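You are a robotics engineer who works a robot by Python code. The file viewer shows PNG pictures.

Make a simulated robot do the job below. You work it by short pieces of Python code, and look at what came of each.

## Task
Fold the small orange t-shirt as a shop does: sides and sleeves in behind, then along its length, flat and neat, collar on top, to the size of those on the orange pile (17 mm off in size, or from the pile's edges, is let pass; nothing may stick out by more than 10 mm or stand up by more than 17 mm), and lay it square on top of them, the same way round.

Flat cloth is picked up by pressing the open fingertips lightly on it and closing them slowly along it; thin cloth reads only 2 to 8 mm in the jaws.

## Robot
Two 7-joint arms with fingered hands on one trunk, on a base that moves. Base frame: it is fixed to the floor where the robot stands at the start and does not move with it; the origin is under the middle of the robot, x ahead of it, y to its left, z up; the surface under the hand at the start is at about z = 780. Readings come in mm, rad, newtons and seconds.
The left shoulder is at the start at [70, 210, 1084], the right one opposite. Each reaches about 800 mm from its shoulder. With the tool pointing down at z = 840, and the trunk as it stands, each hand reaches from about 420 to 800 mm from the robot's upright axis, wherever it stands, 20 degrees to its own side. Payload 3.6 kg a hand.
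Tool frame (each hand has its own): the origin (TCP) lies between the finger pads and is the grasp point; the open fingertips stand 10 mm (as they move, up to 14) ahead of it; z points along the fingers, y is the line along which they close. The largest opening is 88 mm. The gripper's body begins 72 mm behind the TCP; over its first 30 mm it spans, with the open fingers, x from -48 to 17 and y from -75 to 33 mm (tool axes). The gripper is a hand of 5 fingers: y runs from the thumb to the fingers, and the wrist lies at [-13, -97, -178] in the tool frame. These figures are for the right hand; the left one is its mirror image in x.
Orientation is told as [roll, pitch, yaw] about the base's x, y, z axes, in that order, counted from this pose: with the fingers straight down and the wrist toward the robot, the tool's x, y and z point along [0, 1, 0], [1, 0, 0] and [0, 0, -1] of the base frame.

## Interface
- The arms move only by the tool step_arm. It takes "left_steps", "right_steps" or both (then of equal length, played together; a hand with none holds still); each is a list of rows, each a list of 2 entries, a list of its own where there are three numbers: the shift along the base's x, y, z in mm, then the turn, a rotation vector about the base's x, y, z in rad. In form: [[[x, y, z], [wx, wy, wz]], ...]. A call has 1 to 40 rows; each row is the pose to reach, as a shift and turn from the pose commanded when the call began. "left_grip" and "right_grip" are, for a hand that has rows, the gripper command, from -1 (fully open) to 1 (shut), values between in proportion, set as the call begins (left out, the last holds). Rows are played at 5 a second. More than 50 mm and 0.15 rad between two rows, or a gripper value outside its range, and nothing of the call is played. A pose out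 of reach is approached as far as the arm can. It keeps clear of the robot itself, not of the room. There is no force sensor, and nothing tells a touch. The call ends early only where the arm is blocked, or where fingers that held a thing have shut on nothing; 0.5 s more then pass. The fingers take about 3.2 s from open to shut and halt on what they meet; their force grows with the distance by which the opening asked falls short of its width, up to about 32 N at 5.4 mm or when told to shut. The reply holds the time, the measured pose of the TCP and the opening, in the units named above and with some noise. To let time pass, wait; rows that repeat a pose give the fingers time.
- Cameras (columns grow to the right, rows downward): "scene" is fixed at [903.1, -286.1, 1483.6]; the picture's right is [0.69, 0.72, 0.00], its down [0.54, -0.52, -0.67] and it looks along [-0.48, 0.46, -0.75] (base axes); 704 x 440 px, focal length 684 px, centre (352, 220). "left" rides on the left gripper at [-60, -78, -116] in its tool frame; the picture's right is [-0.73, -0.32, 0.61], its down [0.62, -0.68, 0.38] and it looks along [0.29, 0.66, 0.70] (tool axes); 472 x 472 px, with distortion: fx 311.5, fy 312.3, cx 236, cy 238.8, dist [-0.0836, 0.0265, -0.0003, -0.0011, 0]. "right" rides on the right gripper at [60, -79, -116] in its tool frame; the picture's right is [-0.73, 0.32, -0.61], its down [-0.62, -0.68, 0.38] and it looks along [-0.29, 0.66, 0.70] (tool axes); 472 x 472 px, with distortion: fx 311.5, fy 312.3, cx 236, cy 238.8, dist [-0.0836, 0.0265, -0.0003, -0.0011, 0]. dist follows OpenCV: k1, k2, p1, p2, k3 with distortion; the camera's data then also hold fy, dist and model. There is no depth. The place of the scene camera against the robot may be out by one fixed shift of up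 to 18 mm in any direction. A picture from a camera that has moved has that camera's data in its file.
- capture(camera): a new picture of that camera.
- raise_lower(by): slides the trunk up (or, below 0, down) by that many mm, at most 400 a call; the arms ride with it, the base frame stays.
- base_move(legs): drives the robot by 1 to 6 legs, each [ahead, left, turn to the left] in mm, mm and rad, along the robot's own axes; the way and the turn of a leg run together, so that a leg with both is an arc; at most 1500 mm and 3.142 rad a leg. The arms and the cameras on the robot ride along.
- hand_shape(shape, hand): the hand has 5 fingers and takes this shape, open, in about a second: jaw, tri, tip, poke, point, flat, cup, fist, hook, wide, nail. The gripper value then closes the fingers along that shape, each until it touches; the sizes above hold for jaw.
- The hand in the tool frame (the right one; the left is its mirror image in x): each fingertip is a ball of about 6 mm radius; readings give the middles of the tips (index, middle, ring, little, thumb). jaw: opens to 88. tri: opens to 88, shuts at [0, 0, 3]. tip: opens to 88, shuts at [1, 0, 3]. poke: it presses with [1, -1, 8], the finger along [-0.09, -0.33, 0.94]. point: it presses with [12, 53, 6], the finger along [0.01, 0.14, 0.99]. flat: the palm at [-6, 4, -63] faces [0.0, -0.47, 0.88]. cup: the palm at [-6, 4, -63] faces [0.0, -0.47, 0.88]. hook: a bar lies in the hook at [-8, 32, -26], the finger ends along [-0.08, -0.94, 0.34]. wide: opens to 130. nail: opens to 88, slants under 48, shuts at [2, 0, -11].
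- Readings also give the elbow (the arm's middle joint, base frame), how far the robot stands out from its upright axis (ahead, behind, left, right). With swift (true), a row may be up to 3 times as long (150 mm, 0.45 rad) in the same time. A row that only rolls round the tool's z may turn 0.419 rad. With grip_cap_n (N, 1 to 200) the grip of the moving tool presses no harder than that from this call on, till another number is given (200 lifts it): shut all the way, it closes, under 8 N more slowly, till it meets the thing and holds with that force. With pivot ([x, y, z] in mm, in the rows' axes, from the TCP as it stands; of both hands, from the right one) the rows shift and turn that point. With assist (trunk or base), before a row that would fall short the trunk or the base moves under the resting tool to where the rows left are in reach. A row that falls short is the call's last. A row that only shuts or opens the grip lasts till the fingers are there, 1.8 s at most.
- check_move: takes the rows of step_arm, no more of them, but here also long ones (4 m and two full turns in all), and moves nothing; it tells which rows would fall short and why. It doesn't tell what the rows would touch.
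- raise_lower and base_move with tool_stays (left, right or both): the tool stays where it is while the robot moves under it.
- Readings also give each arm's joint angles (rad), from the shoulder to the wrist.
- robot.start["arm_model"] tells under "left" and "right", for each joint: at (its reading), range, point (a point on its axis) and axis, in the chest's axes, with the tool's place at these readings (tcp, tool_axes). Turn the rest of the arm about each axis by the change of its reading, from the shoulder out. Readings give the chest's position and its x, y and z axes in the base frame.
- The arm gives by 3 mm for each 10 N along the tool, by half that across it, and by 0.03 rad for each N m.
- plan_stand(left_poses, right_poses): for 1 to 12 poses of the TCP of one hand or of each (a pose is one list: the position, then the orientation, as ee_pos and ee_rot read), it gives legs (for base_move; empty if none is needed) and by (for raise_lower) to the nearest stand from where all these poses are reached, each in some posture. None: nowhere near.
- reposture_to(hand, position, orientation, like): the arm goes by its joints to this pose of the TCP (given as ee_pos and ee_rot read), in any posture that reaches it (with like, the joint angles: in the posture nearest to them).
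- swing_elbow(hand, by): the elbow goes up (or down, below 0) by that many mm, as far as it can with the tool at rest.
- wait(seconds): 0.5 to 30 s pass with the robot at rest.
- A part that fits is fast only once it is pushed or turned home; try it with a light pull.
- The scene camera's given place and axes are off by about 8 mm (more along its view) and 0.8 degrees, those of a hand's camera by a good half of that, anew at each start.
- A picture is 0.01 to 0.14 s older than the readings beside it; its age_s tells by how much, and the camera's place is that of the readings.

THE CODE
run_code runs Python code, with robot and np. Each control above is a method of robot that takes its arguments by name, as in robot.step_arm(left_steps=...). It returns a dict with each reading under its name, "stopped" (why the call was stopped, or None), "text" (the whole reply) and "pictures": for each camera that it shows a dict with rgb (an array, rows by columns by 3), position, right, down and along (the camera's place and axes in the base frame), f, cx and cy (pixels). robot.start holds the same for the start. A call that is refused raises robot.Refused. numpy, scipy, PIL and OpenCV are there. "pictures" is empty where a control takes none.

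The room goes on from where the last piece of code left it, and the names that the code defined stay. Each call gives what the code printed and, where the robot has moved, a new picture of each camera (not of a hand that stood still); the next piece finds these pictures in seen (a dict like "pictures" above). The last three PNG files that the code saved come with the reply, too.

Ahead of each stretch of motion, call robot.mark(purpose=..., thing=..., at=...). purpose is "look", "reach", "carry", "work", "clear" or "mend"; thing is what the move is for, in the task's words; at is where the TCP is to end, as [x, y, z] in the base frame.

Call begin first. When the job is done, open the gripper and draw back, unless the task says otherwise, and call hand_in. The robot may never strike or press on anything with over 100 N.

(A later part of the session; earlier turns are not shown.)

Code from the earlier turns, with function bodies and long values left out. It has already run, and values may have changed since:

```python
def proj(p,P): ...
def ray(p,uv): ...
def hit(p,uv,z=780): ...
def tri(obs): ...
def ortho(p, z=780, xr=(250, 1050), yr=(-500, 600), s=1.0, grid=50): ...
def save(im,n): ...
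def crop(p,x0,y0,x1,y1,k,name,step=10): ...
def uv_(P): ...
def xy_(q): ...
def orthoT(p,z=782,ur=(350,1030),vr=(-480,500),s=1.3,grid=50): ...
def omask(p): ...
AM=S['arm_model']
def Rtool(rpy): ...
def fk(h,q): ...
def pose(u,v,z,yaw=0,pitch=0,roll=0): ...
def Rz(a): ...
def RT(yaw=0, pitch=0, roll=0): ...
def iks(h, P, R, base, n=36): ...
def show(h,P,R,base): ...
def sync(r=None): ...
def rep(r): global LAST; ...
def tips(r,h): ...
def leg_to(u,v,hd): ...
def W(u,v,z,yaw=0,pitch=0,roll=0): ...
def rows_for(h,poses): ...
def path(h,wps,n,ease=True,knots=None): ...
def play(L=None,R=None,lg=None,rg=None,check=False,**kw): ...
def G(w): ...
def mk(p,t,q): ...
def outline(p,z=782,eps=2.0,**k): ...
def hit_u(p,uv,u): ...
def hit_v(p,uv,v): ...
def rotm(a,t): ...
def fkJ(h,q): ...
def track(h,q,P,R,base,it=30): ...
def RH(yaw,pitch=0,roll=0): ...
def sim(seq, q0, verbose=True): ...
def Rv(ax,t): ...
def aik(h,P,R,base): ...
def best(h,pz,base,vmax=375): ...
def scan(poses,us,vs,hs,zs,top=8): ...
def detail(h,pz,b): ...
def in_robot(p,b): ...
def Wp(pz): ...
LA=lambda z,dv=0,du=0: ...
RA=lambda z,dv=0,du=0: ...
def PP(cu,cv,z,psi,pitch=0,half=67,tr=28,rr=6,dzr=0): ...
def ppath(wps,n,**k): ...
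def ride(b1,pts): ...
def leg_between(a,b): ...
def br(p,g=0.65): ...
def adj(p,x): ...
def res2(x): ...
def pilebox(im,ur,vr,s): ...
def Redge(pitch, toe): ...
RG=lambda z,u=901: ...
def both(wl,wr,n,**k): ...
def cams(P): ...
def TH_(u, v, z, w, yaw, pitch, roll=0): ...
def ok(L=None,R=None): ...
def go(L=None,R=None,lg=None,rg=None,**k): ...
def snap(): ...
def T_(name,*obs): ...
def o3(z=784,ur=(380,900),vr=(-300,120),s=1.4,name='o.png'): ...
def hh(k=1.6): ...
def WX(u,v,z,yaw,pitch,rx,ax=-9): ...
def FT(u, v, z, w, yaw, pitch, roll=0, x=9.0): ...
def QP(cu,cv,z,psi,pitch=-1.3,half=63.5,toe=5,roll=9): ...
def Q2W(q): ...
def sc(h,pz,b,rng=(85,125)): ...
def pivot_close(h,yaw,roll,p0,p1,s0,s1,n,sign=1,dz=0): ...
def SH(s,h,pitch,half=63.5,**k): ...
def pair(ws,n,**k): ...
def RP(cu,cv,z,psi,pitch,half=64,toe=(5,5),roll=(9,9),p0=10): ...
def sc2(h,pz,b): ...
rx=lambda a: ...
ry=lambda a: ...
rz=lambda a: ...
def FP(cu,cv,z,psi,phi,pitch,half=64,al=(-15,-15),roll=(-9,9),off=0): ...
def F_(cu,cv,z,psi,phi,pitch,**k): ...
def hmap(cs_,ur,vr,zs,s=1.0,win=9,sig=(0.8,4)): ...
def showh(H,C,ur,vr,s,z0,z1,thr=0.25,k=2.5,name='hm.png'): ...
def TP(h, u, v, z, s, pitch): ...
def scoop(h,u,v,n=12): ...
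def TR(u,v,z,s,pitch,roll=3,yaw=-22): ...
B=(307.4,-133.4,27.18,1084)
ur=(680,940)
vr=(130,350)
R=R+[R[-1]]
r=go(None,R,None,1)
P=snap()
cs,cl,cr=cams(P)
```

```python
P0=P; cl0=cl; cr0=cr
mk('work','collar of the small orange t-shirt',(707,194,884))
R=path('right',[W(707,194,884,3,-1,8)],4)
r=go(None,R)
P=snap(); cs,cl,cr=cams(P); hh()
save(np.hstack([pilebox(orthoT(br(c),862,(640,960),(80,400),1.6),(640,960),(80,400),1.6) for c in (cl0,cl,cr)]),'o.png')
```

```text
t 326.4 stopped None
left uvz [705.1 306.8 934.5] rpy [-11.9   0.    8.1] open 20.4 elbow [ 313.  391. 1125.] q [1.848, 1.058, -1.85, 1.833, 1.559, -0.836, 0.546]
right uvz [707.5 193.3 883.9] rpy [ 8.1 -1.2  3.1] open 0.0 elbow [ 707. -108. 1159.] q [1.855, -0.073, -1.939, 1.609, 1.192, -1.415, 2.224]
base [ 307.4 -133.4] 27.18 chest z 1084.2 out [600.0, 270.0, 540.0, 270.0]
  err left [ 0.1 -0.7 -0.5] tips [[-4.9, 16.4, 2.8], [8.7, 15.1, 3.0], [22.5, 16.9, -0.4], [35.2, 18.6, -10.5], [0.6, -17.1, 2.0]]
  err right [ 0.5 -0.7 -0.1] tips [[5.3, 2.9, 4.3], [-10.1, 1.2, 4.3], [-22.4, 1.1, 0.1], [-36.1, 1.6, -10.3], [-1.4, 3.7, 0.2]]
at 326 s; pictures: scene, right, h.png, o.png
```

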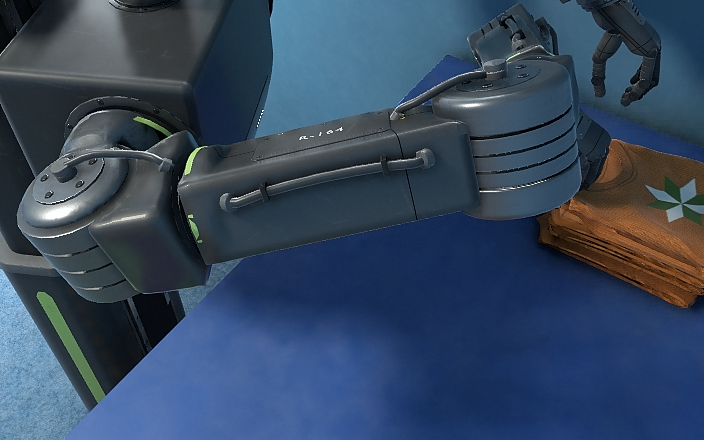

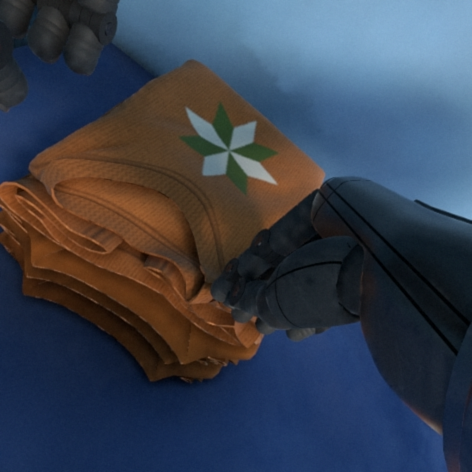

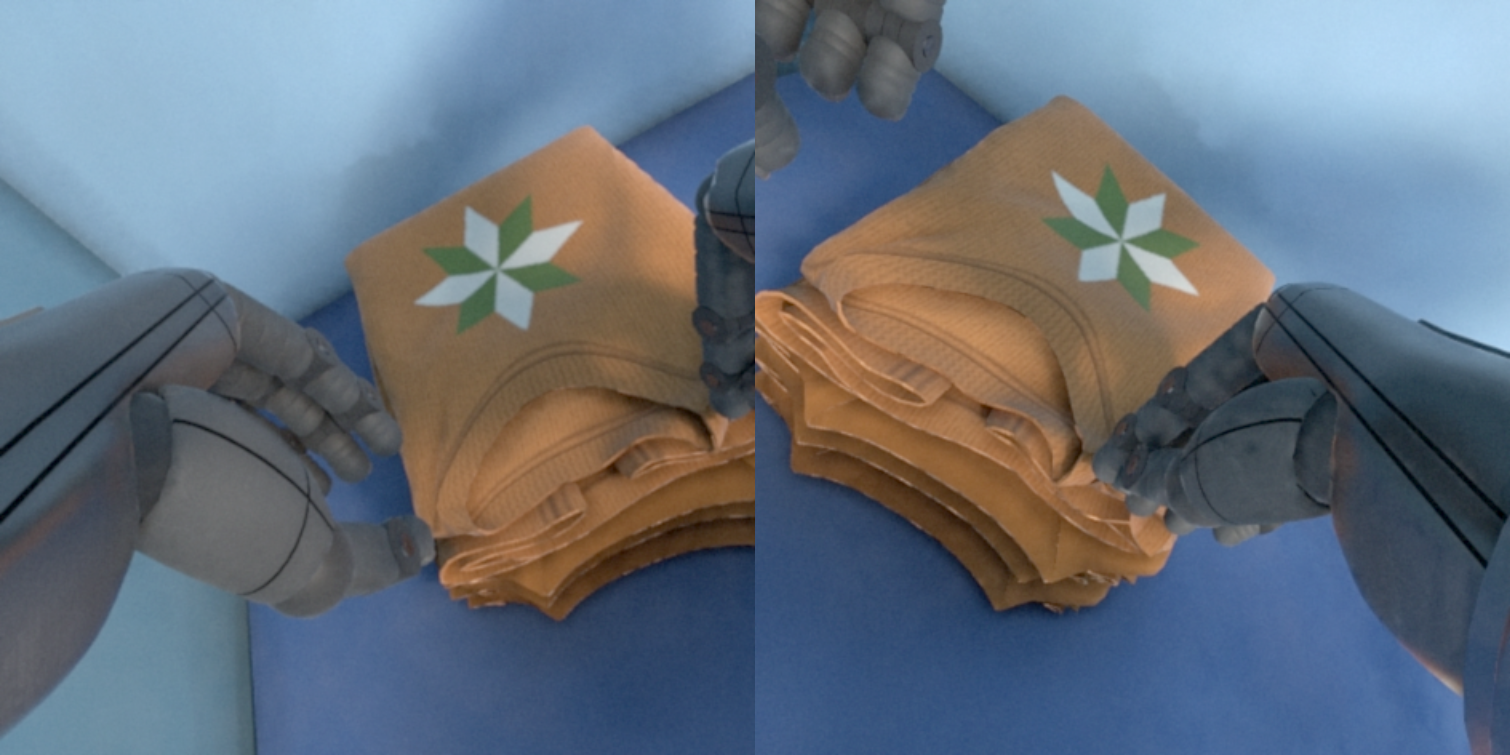

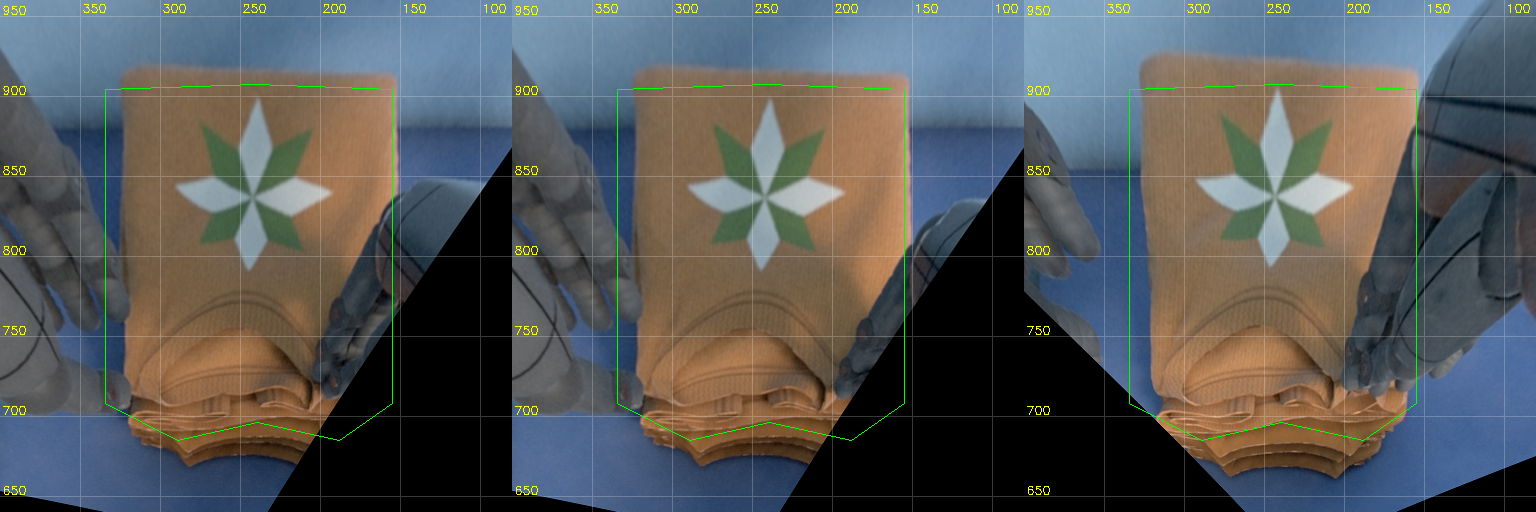

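```python
crop(br(cl),250,190,472,400,4.6,'a.png'); crop(br(cr),0,130,290,390,3.8,'b.png')
H,C=hmap([cl,cr],ur,vr,np.arange(830,895,1.0),1.5,7); showh(H,C,ur,vr,1.5,835,885)
```

```text
at 326 s; pictures: a.png, b.png, hm.png
```

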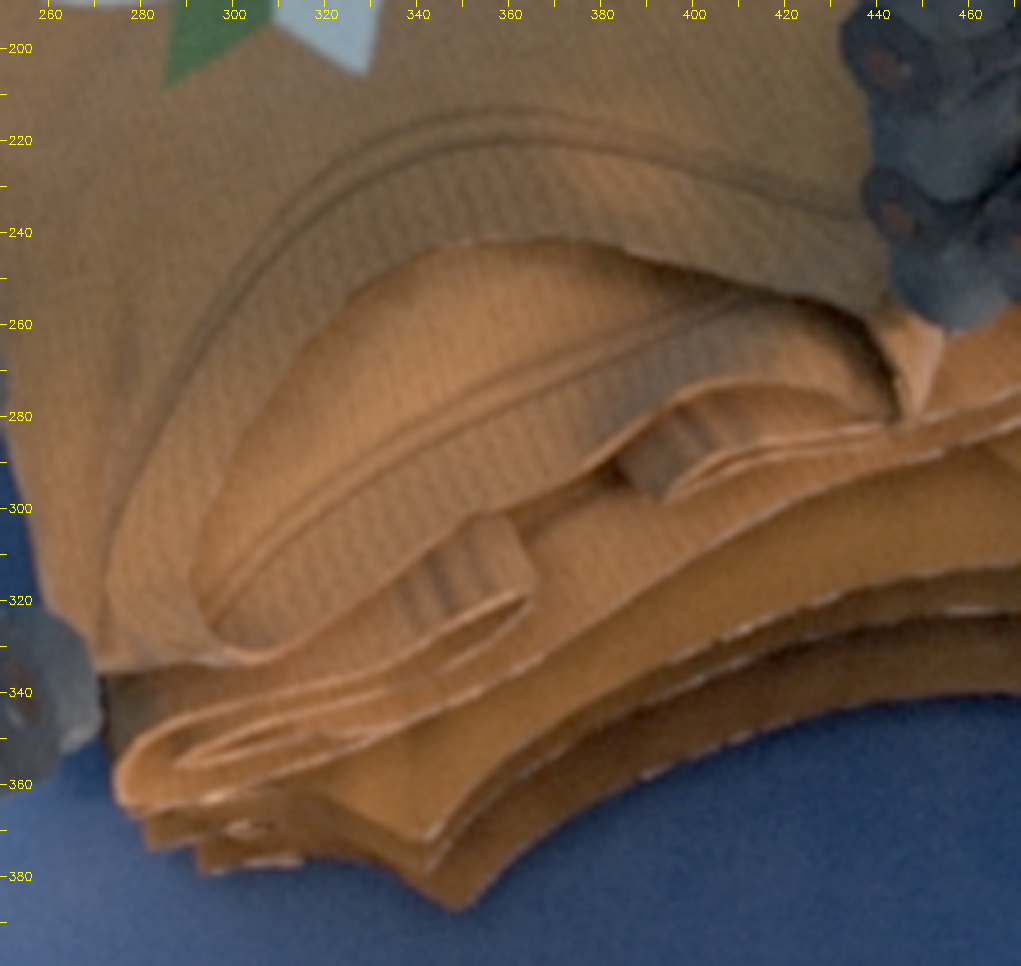

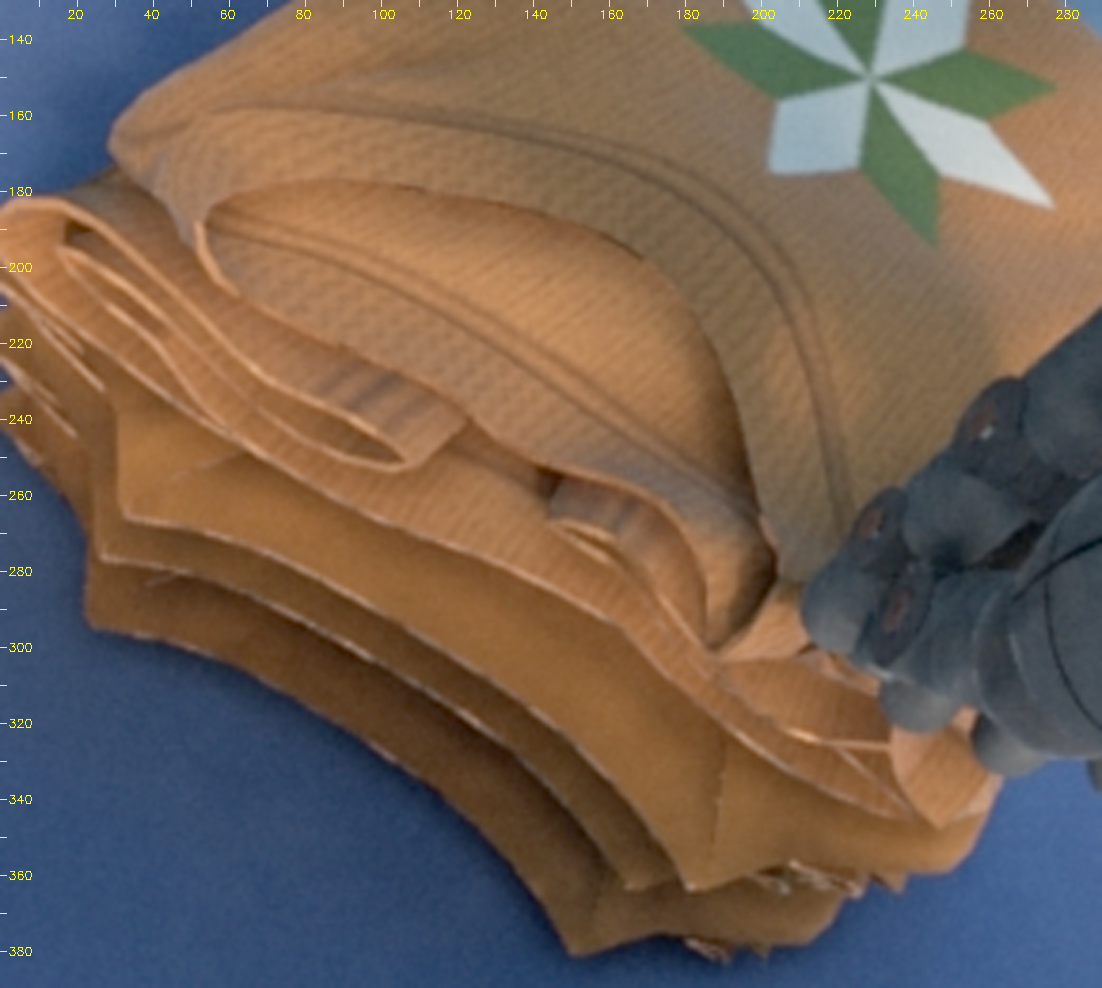

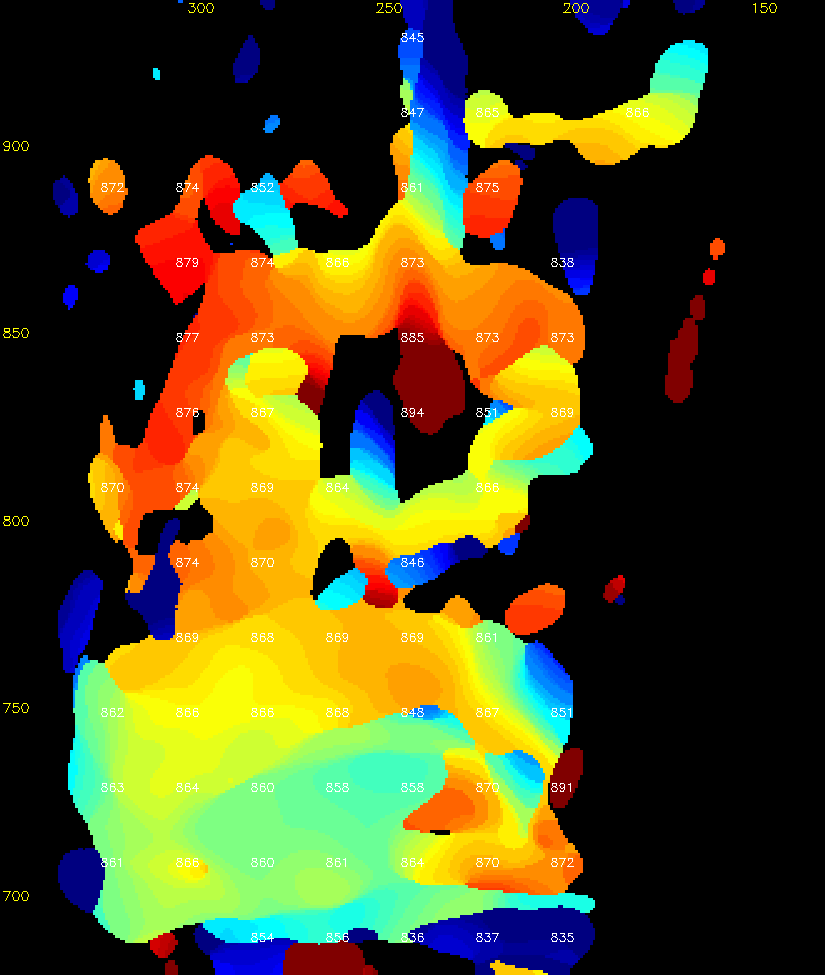

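```python
def TQ(u,v,z,w,yaw,pitch,roll):
    Rm=RT(yaw,pitch,roll); return (np.array([u,v,z])-Rm@np.array([0,-(w/2+6.5),2.0]),Rm)
def ftips(h,q,w):
    s=1 if h=='right' else -1; y=w/2+6
    T=np.array([[5*s,y,3.3],[-10*s,y,3.3],[-23*s,y,0],[-36*s,y+1,-10.5],[0,-y-.5,2]])
    return q[0]+T@q[1].T
def camp(h,q): return q[0]+q[1]@np.array([60. if h=='right' else -60,-78.5,-116])
for yw,ro,pt,w in ((12,6,-12,64),(18,4,-12,64),(18,4,-10,76),(22,2,-11,72)):
    a=TQ(702,308,849,w,-yw,pt,-ro); b=TQ(710,175,849,w,yw,pt,ro)
    print(yw,ro,pt,w,'cams',camp('left',a).round(0),camp('right',b).round(0))
    print(ftips('left',a,w).round(0).tolist()); print(ftips('right',b,w).round(0).tolist())
    detail('left',a,B); detail('right',b,B)
print(AM['right']['range'])
T_('R tip',(cl,(445,281)),(cr,(188,302)))
T_('R tip2',(cl,(454,262)),(cr,(212,300)))
crop(br(cs),530,120,704,320,5,'c.png')
```

```text
12 6 -12 64 cams [629. 275. 962.] [637. 208. 962.]
[[774.0, 287.0, 864.0], [778.0, 302.0, 863.0], [780.0, 315.0, 864.0], [782.0, 329.0, 874.0], [702.0, 308.0, 849.0]]
[[782.0, 196.0, 864.0], [786.0, 181.0, 863.0], [788.0, 168.0, 864.0], [790.0, 154.0, 874.0], [710.0, 175.0, 849.0]]
   left d=446 best 0.85@95 ok (np.int64(35), np.int64(125)) m110 0.45 q110 [ 1.8  0.9 -2.1  1.7  1.9 -0.4 -0.2] elbow v max 386 @110 382
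   right d=450 best 0.23@135 ok (np.int64(125), np.int64(150)) m110 -0.04 q110 [ 1.7  0.  -1.9  1.6  0.8 -1.4  2.1] 
18 4 -12 64 cams [625. 279. 960.] [633. 204. 960.]
[[772.0, 280.0, 864.0], [777.0, 294.0, 863.0], [780.0, 307.0, 865.0], [783.0, 320.0, 875.0], [702.0, 308.0, 849.0]]
[[780.0, 203.0, 864.0], [785.0, 189.0, 863.0], [788.0, 176.0, 865.0], [791.0, 163.0, 875.0], [710.0, 175.0, 849.0]]
   left d=450 best 0.84@95 ok (np.int64(40), np.int64(125)) m110 0.46 q110 [ 1.8  0.9 -2.1  1.6  2.1 -0.4 -0.4] elbow v max 385 @110 381
   right d=449 best 0.28@135 ok (np.int64(120), np.int64(155)) m110 0.02 q110 [ 1.7  0.  -1.9  1.6  0.8 -1.4  2. ] 
18 4 -10 76 cams [634. 276. 963.] [642. 207. 963.]
[[783.0, 276.0, 863.0], [788.0, 290.0, 862.0], [792.0, 303.0, 865.0], [796.0, 316.0, 874.0], [702.0, 308.0, 849.0]]
[[791.0, 207.0, 863.0], [796.0, 193.0, 862.0], [800.0, 180.0, 865.0], [804.0, 167.0, 874.0], [710.0, 175.0, 849.0]]
   left d=456 best 0.80@95 ok (np.int64(40), np.int64(125)) m110 0.47 q110 [ 1.8  0.9 -2.1  1.6  2.1 -0.4 -0.4] elbow v max 383 @110 379
   right d=455 best 0.29@135 ok (np.int64(115), np.int64(155)) m110 0.05 q110 [ 1.7  0.  -1.9  1.6  0.9 -1.4  2. ] 
22 2 -11 72 cams [627. 278. 960.] [635. 205. 960.]
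[[777.0, 272.0, 864.0], [783.0, 286.0, 864.0], [787.0, 298.0, 866.0], [791.0, 311.0, 876.0], [702.0, 308.0, 849.0]]
[[785.0, 211.0, 864.0], [791.0, 197.0, 864.0], [795.0, 185.0, 866.0], [799.0, 172.0, 876.0], [710.0, 175.0, 849.0]]
   left d=454 best 0.81@95 ok (np.int64(40), np.int64(125)) m110 0.47 q110 [ 1.8  0.9 -2.1  1.6  2.1 -0.4 -0.5] elbow v max 384 @110 380
   right d=453 best 0.28@135 ok (np.int64(115), np.int64(155)) m110 0.06 q110 [ 1.7  0.  -1.9  1.6  0.8 -1.3  1.9] 
[[-1.15192, 2.96706], [-0.40143, 2.56563], [-2.56563, 2.56563], [0.03491, 2.51327], [-2.86234, 2.86234], [-1.41372, 1.41372], [-3.00197, 3.00197]]
R tip [702.  209.6 867.3] [[-0.1, 0.1], [0.2, -0.0]]
R tip2 [709.  200.  870.5] [[0.5, -0.5], [-0.7, -0.1]]
at 326 s; pictures: c.png
```

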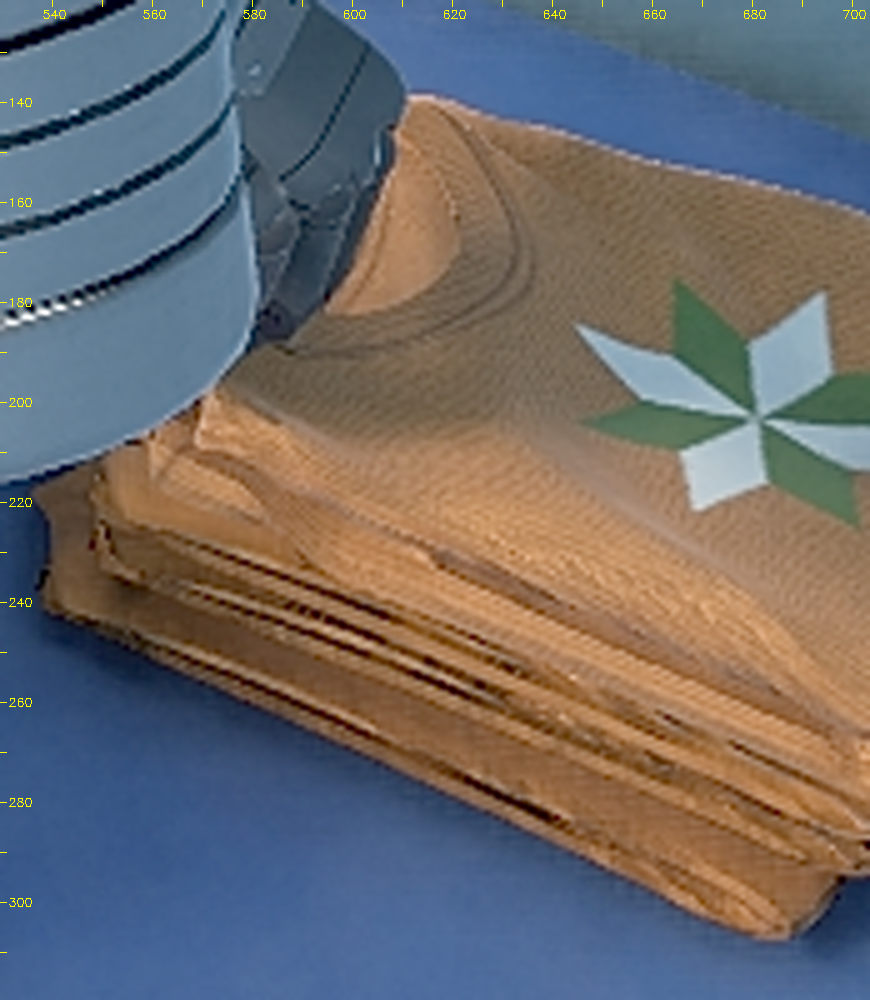

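```python
def TW(h,u,v,z,w,yaw=16,pitch=-11,roll=4):
    s=1 if h=='right' else -1
    return Q2W(TQ(u,v,z,w,s*yaw,pitch,s*roll))
mk('reach','small orange t-shirt',(738,298,857))
L=path('left',[TW('left',701,308,900,64),TW('left',701,308,876,64)],10)
R=path('right',[W(728,188,900,10,-6,6),TW('right',709,174,877,64)],10)
r=go(L,R,G(64),G(64))
P=snap(); cs,cl,cr=cams(P); hh()
print(tips(r,'left').round(1)); print(tips(r,'right').round(1))
save(np.hstack([pilebox(orthoT(br(c),862,(640,960),(80,400),1.6),(640,960),(80,400),1.6) for c in (cl,cr,cs)]),'o.png')
```

```text
t 329.0 stopped None
left uvz [737.1 297.2 885. ] rpy [ -4.1 -11.  -15.8] open 63.6 elbow [ 331.  391. 1087.] q [1.613, 1.012, -1.759, 1.717, 1.731, -0.583, -0.124]
right uvz [745.1 184.2 886. ] rpy [  4.1 -10.8  16. ] open 63.4 elbow [ 714. -125. 1174.] q [1.911, -0.019, -2.053, 1.693, 1.014, -1.306, 2.105]
base [ 307.4 -133.4] 27.18 chest z 1084.7 out [640.0, 270.0, 530.0, 270.0]
  err left [ 0.1 -0.6 -0.3] tips [[-4.5, 38.4, 3.7], [8.6, 38.2, 2.5], [23.5, 39.1, 0.9], [35.9, 40.6, -12.0], [0.1, -39.5, 1.6]]
  err right [ 0.1  0.  -0.3] tips [[4.9, 38.2, 3.4], [-9.1, 38.3, 3.9], [-23.2, 37.9, -0.4], [-35.2, 36.1, -10.6], [-0.3, -39.1, 2.3]]
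[[772.7 282.2 889. ]
 [776.1 294.9 889.2]
 [780.9 309.1 889.9]
 [783.7 322.1 902. ]
 [700.1 307.6 875.9]]
[[780.3 199.6 890.2]
 [784.6 186.3 888.7]
 [787.5 172.2 891.8]
 [787.7 159.1 900.6]
 [708.7 173.6 876.4]]
at 329 s; pictures: scene, right, left, h.png, o.png
```

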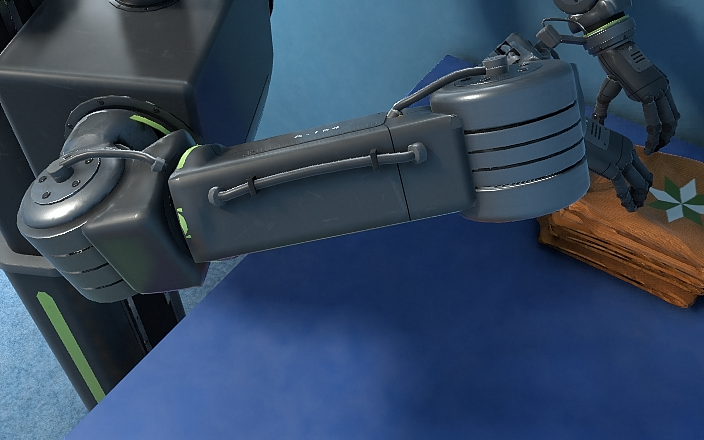

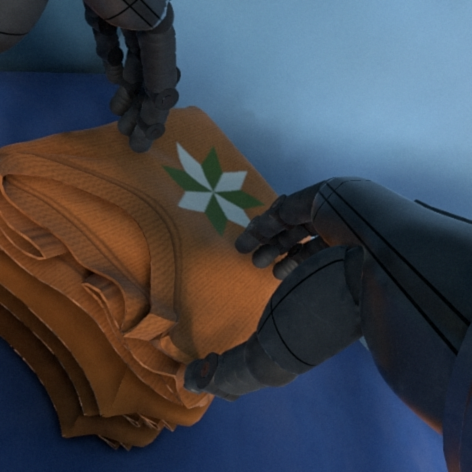

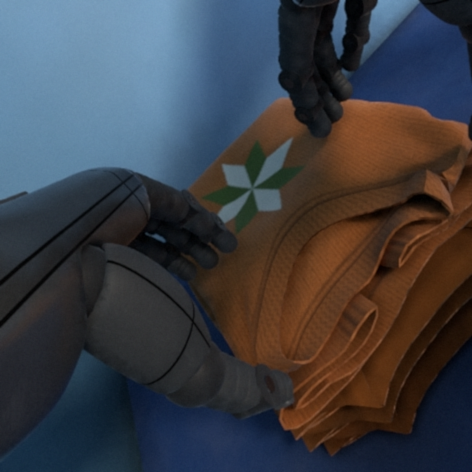

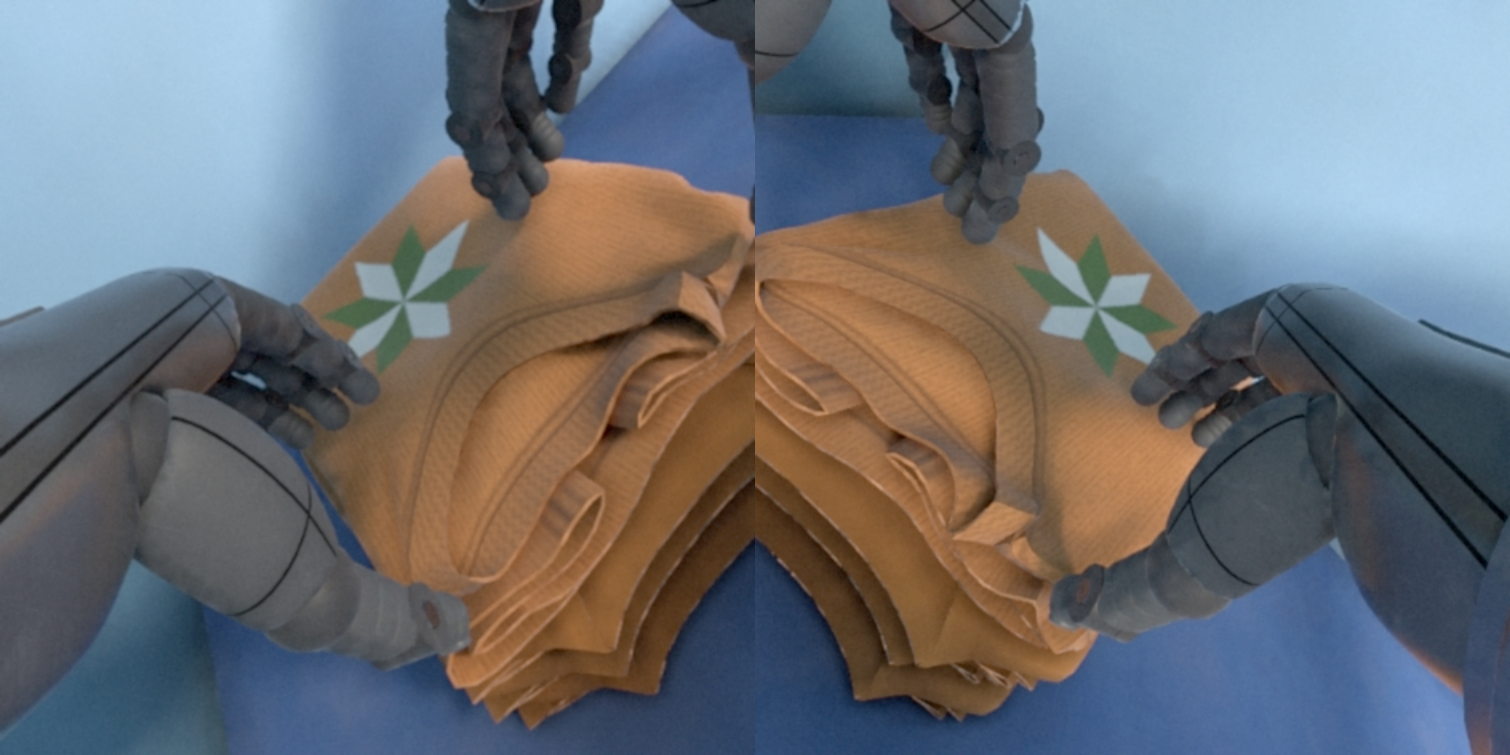

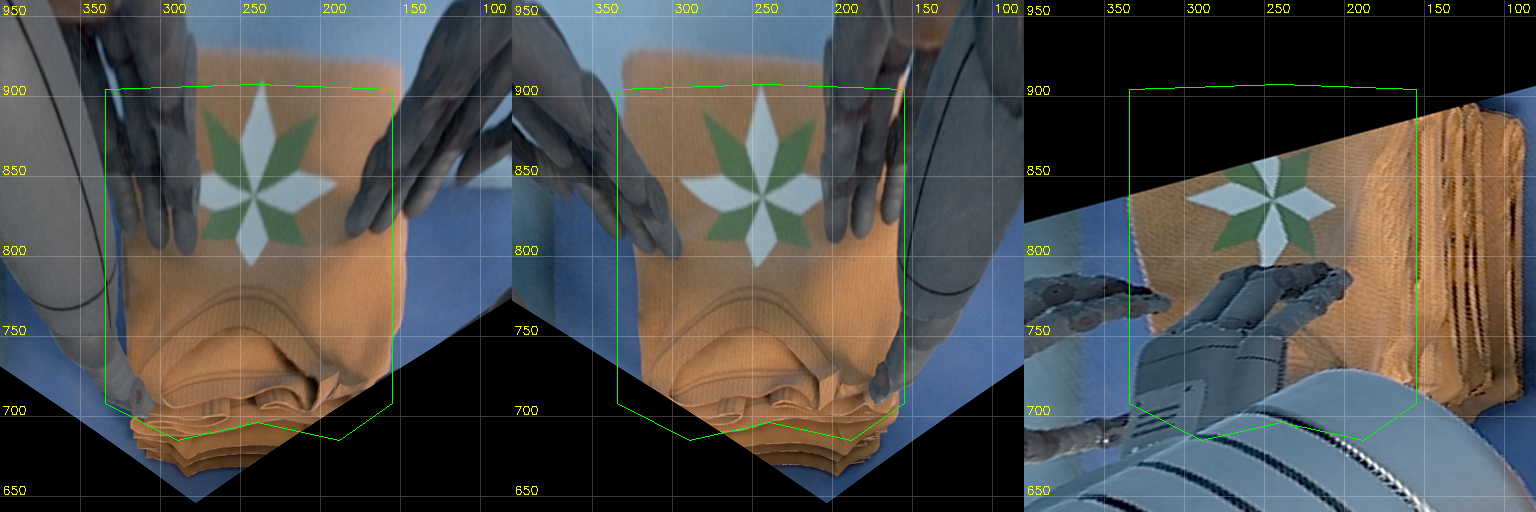

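```python
P1=P; cl1=cl; cr1=cr
mk('work','small orange t-shirt',(735,299,857))
L=path('left',[TW('left',703,308,850,64,pitch=-12.5)],4)
R=path('right',[TW('right',711,174,850,64,pitch=-12.5)],4)
r=go(L,R)
print(tips(r,'left').round(1)); print(tips(r,'right').round(1))
P2=snap(); _,cl2,cr2=cams(P2)
L=path('left',[TW('left',706,308,850,50,pitch=-13.5)],3,ease=False)
R=path('right',[TW('right',712,174,850,52,pitch=-13.5)],3,ease=False)
r=go(L,R,G(50),G(52))
P=snap(); cs,cl,cr=cams(P); hh()
print(tips(r,'left').round(1)); print(tips(r,'right').round(1))
def ob(cs_,z=862,ur=(640,960),vr=(80,400),s=1.6,name='o.png'): save(np.hstack([pilebox(orthoT(br(c),z,ur,vr,s),ur,vr,s) for c in cs_]),name)
ob([cl2,cl,cs]); ob([cr2,cr],name='o2.png')
```

```text
t 330.1 stopped None
left uvz [738.2 297.3 863.4] rpy [ -4.  -12.5 -15.8] open 63.2 elbow [ 333.  391. 1080.] q [1.58, 1.004, -1.799, 1.7, 1.742, -0.496, -0.166]
right uvz [745.4 183.4 863.1] rpy [  4.  -12.3  16.1] open 62.6 elbow [ 720. -122. 1149.] q [1.824, -0.019, -2.051, 1.681, 0.915, -1.344, 2.124]
base [ 307.4 -133.4] 27.18 chest z 1085.0 out [640.0, 270.0, 520.0, 270.0]
  err left [-0.6 -0.6  3.1] tips [[-4.5, 38.4, 3.7], [8.6, 38.2, 2.5], [22.9, 38.8, 0.1], [35.9, 40.6, -12.0], [1.2, -39.4, 2.3]]
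  err right [-1.4 -0.7  2.8] tips [[4.9, 38.2, 3.4], [-9.1, 38.3, 3.9], [-23.2, 37.9, -0.4], [-35.2, 36.1, -10.6], [0.2, -38.6, 2.5]]
[[773.7 282.3 868.4]
 [777.  295.  868.6]
 [781.2 308.8 870.1]
 [784.3 322.3 881.4]
 [701.9 308.6 852.6]]
[[780.4 198.9 868.3]
 [784.7 185.6 866.8]
 [787.6 171.5 870. ]
 [787.6 158.3 878.7]
 [709.6 173.5 852.4]]
t 331.3 stopped None
left uvz [735.7 298.9 859.6] rpy [ -4.  -13.4 -15.8] open 23.0 elbow [ 328.  392. 1077.] q [1.566, 1.023, -1.796, 1.714, 1.742, -0.473, -0.178]
right uvz [742.2 181.6 859.8] rpy [  3.9 -13.4  15.7] open 25.2 elbow [ 718. -119. 1147.] q [1.82, -0.03, -2.058, 1.702, 0.894, -1.374, 2.159]
base [ 307.6 -133.3] 27.18 chest z 1084.5 out [630.0, 270.0, 530.0, 270.0]
  err left [ 0.6 -0.9  0.3] tips [[-3.8, 16.7, 2.9], [8.5, 16.9, 1.6], [23.6, 19.0, -0.4], [36.1, 19.7, -10.1], [-1.5, -1.7, -2.6]]
  err right [ 0.2 -0.9  0.3] tips [[5.3, 15.0, 2.0], [-8.9, 20.3, 1.8], [-22.8, 17.7, 0.5], [-36.6, 18.8, -9.7], [1.4, -6.7, -1.2]]
[[750.8 290.5 860.9]
 [754.3 302.4 861.4]
 [760.1 316.5 862.8]
 [762.4 329.5 871.5]
 [733.1 298.3 861.8]]
[[755.2 190.8 861.7]
 [764.1 178.6 862.2]
 [765.4 164.5 861.9]
 [768.3 150.3 871.2]
 [735.3 181.  859.5]]
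at 331 s; pictures: scene, right, left, h.png, o.png, o2.png
```

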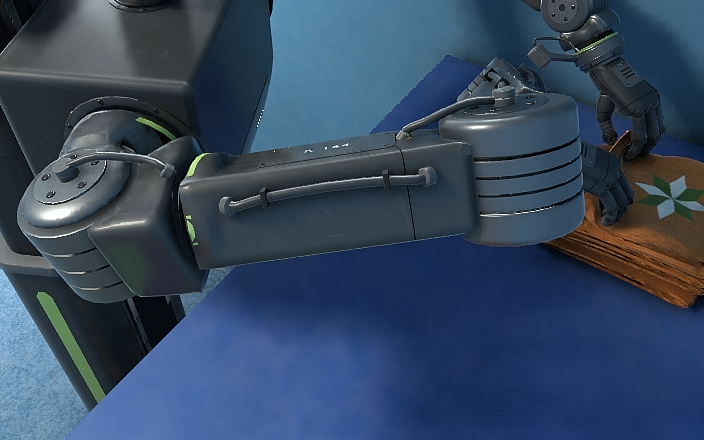

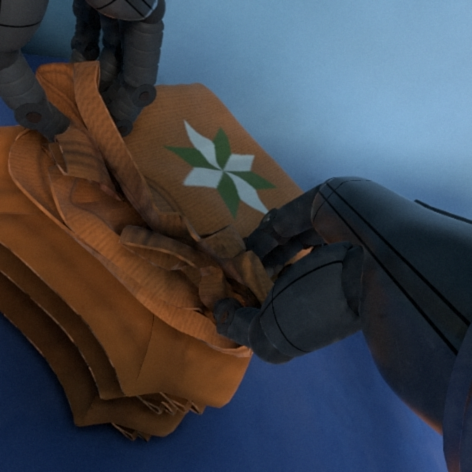

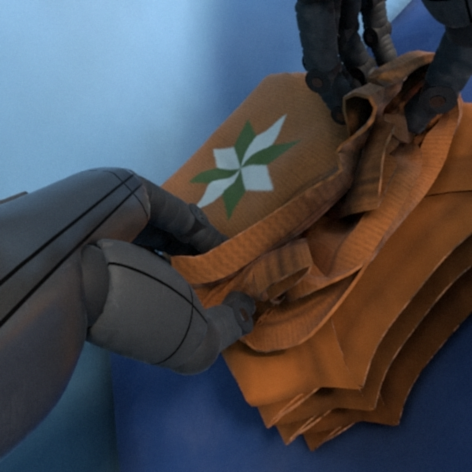

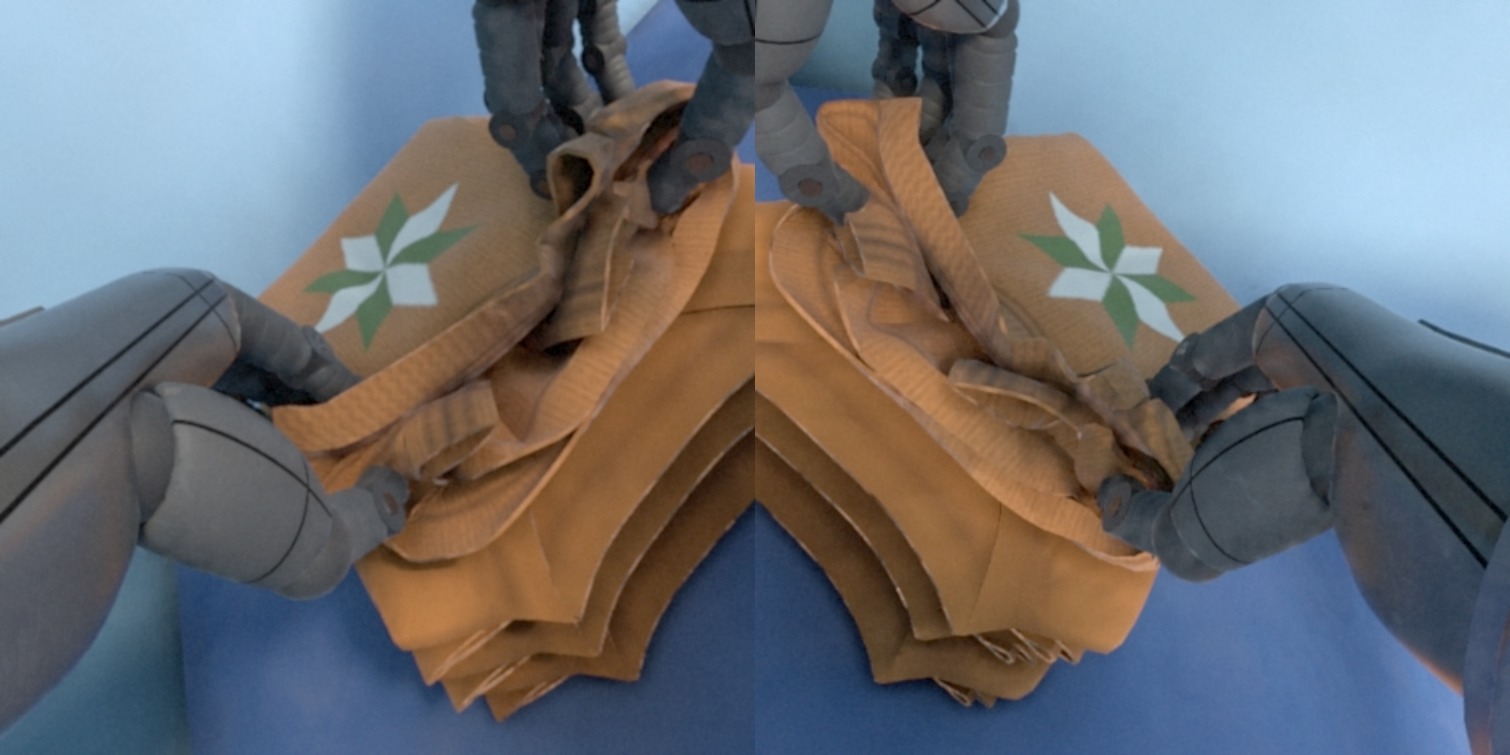

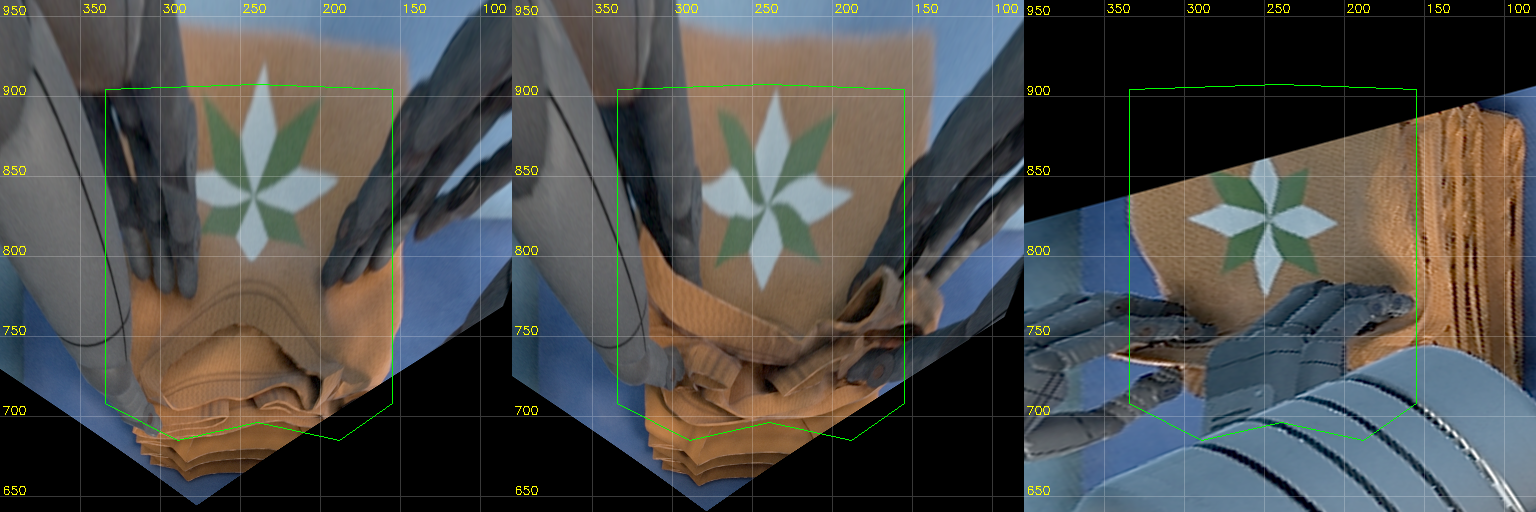

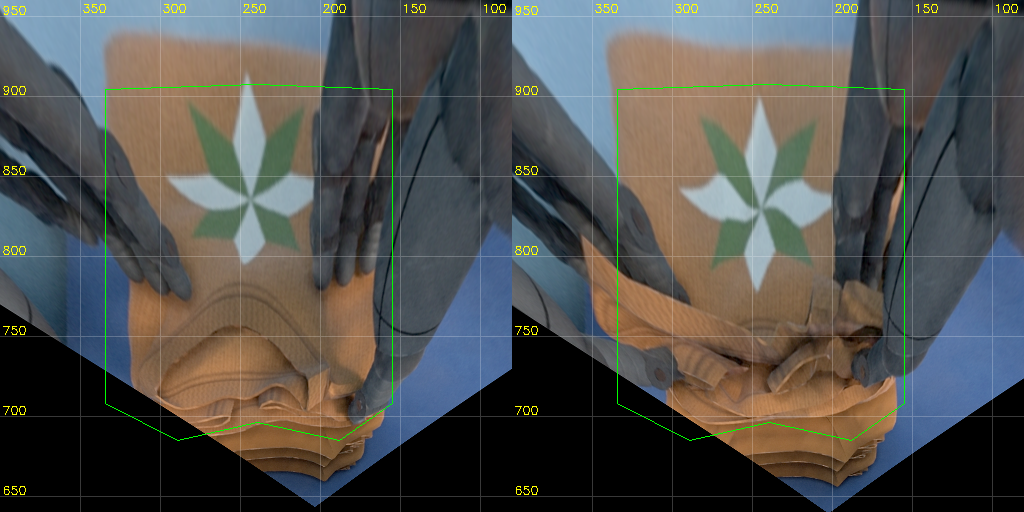

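```python
c=robot.capture(camera='left'); print({k:v for k,v in c.items() if k not in('pictures','text')})
P=snap(); cs,cl,cr=cams(P)
crop(br(cl),150,20,472,380,3,'a.png'); crop(br(cr),0,40,330,400,3,'b.png'); crop(br(cs),530,100,704,320,4.5,'c.png')
T_('star c',(cl,(240,170.5)),(cr,(222.5,170)))
```

```text
{'stopped': None, 'taken': ''}
star c [822.8 243.8 864.8] [[-0.4, -0.3], [-0.3, 0.4]]
at 332 s; pictures: a.png, b.png, c.png
```

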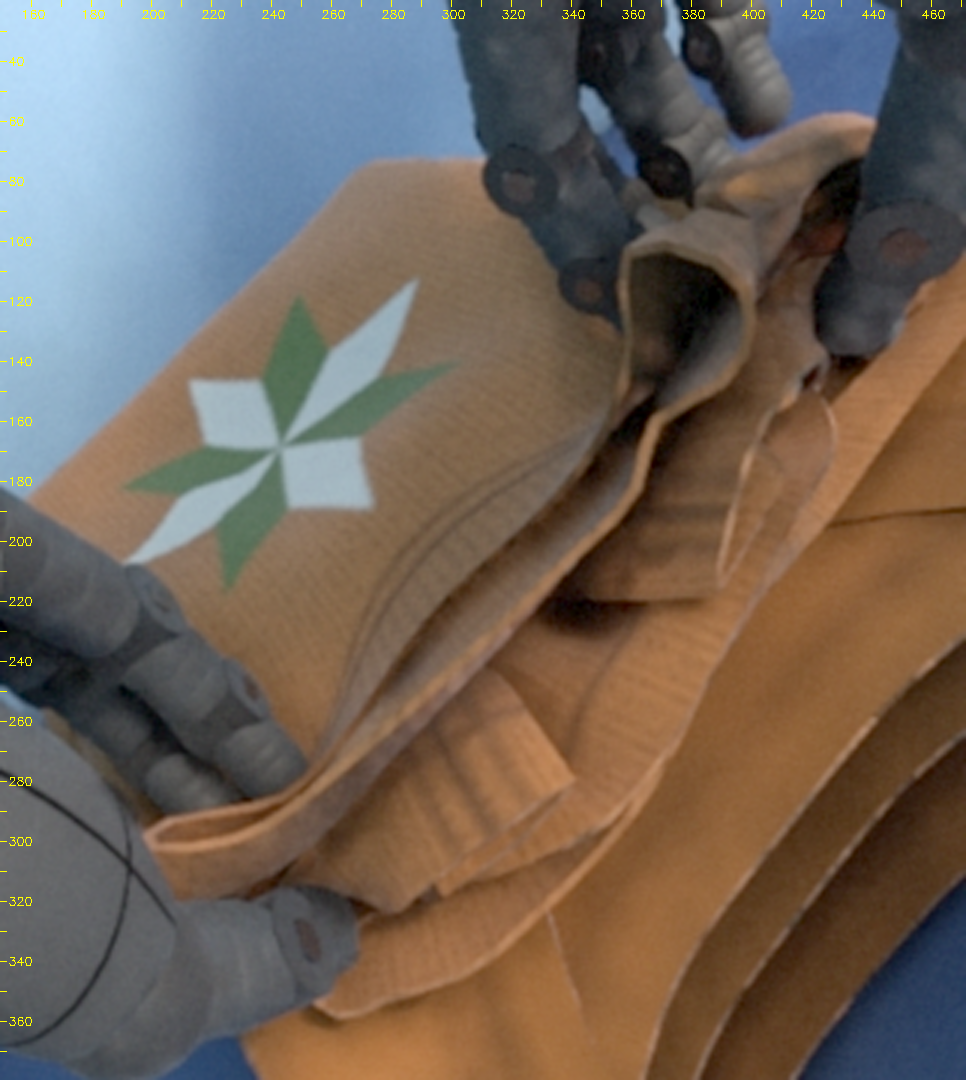

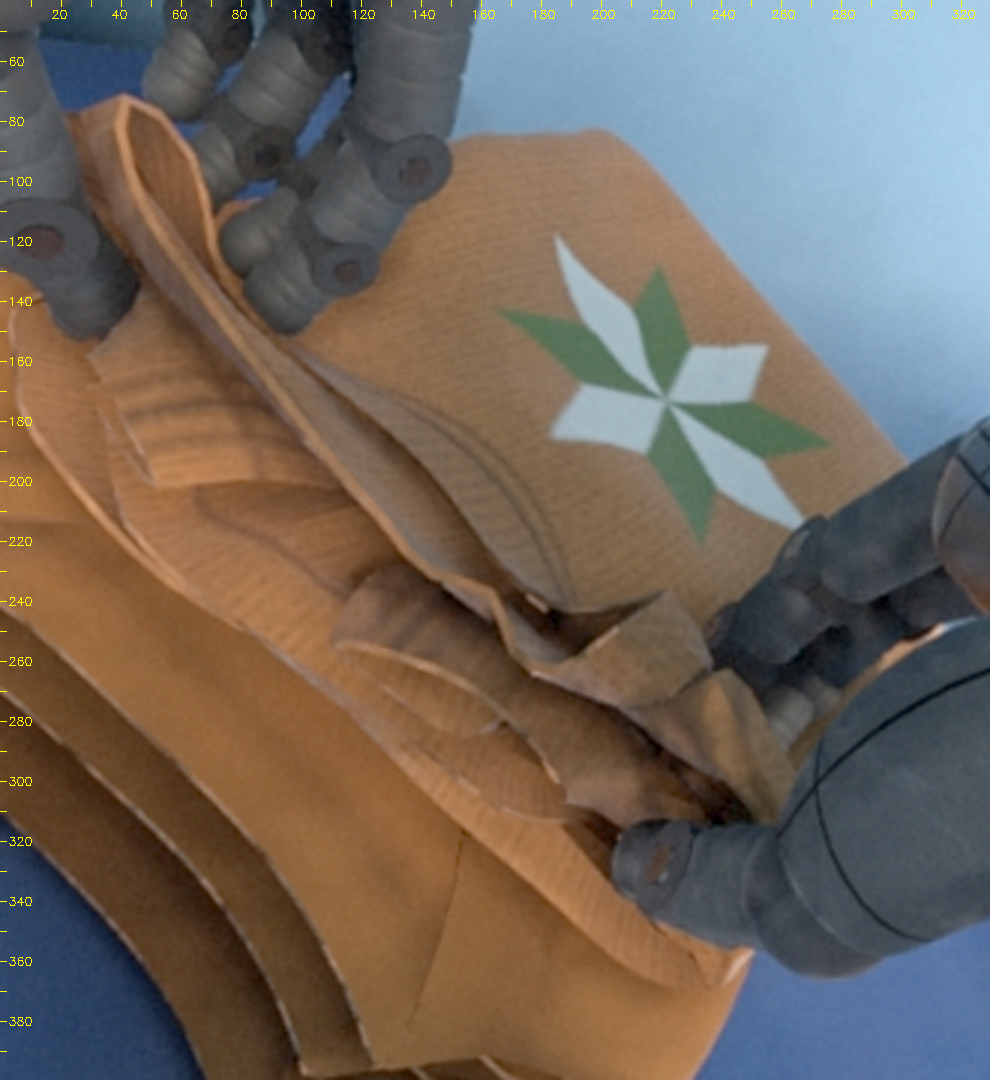

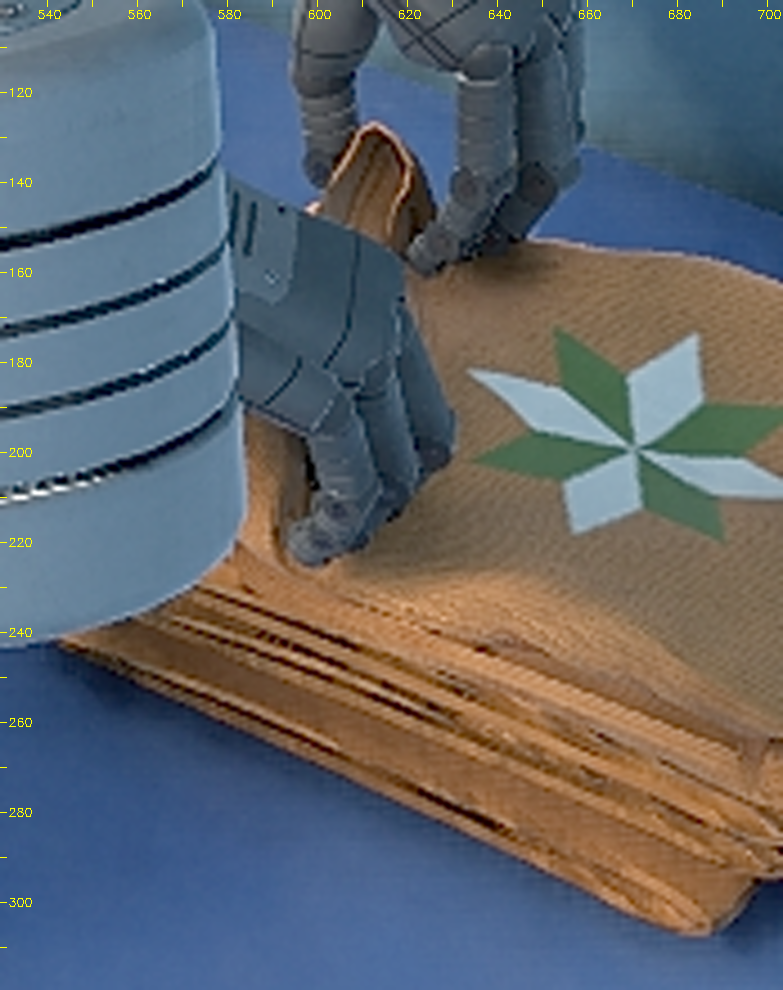

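```python
import time
time.sleep(1.0)
P=snap(); cs,cl,cr=cams(P); hh()
ob([cl,cr,cs],z=858)
H,C=hmap([cl,cr],ur,vr,np.arange(830,900,1.0),1.5,7); showh(H,C,ur,vr,1.5,835,895)
```

```text
at 332 s; pictures: h.png, o.png, hm.png
```

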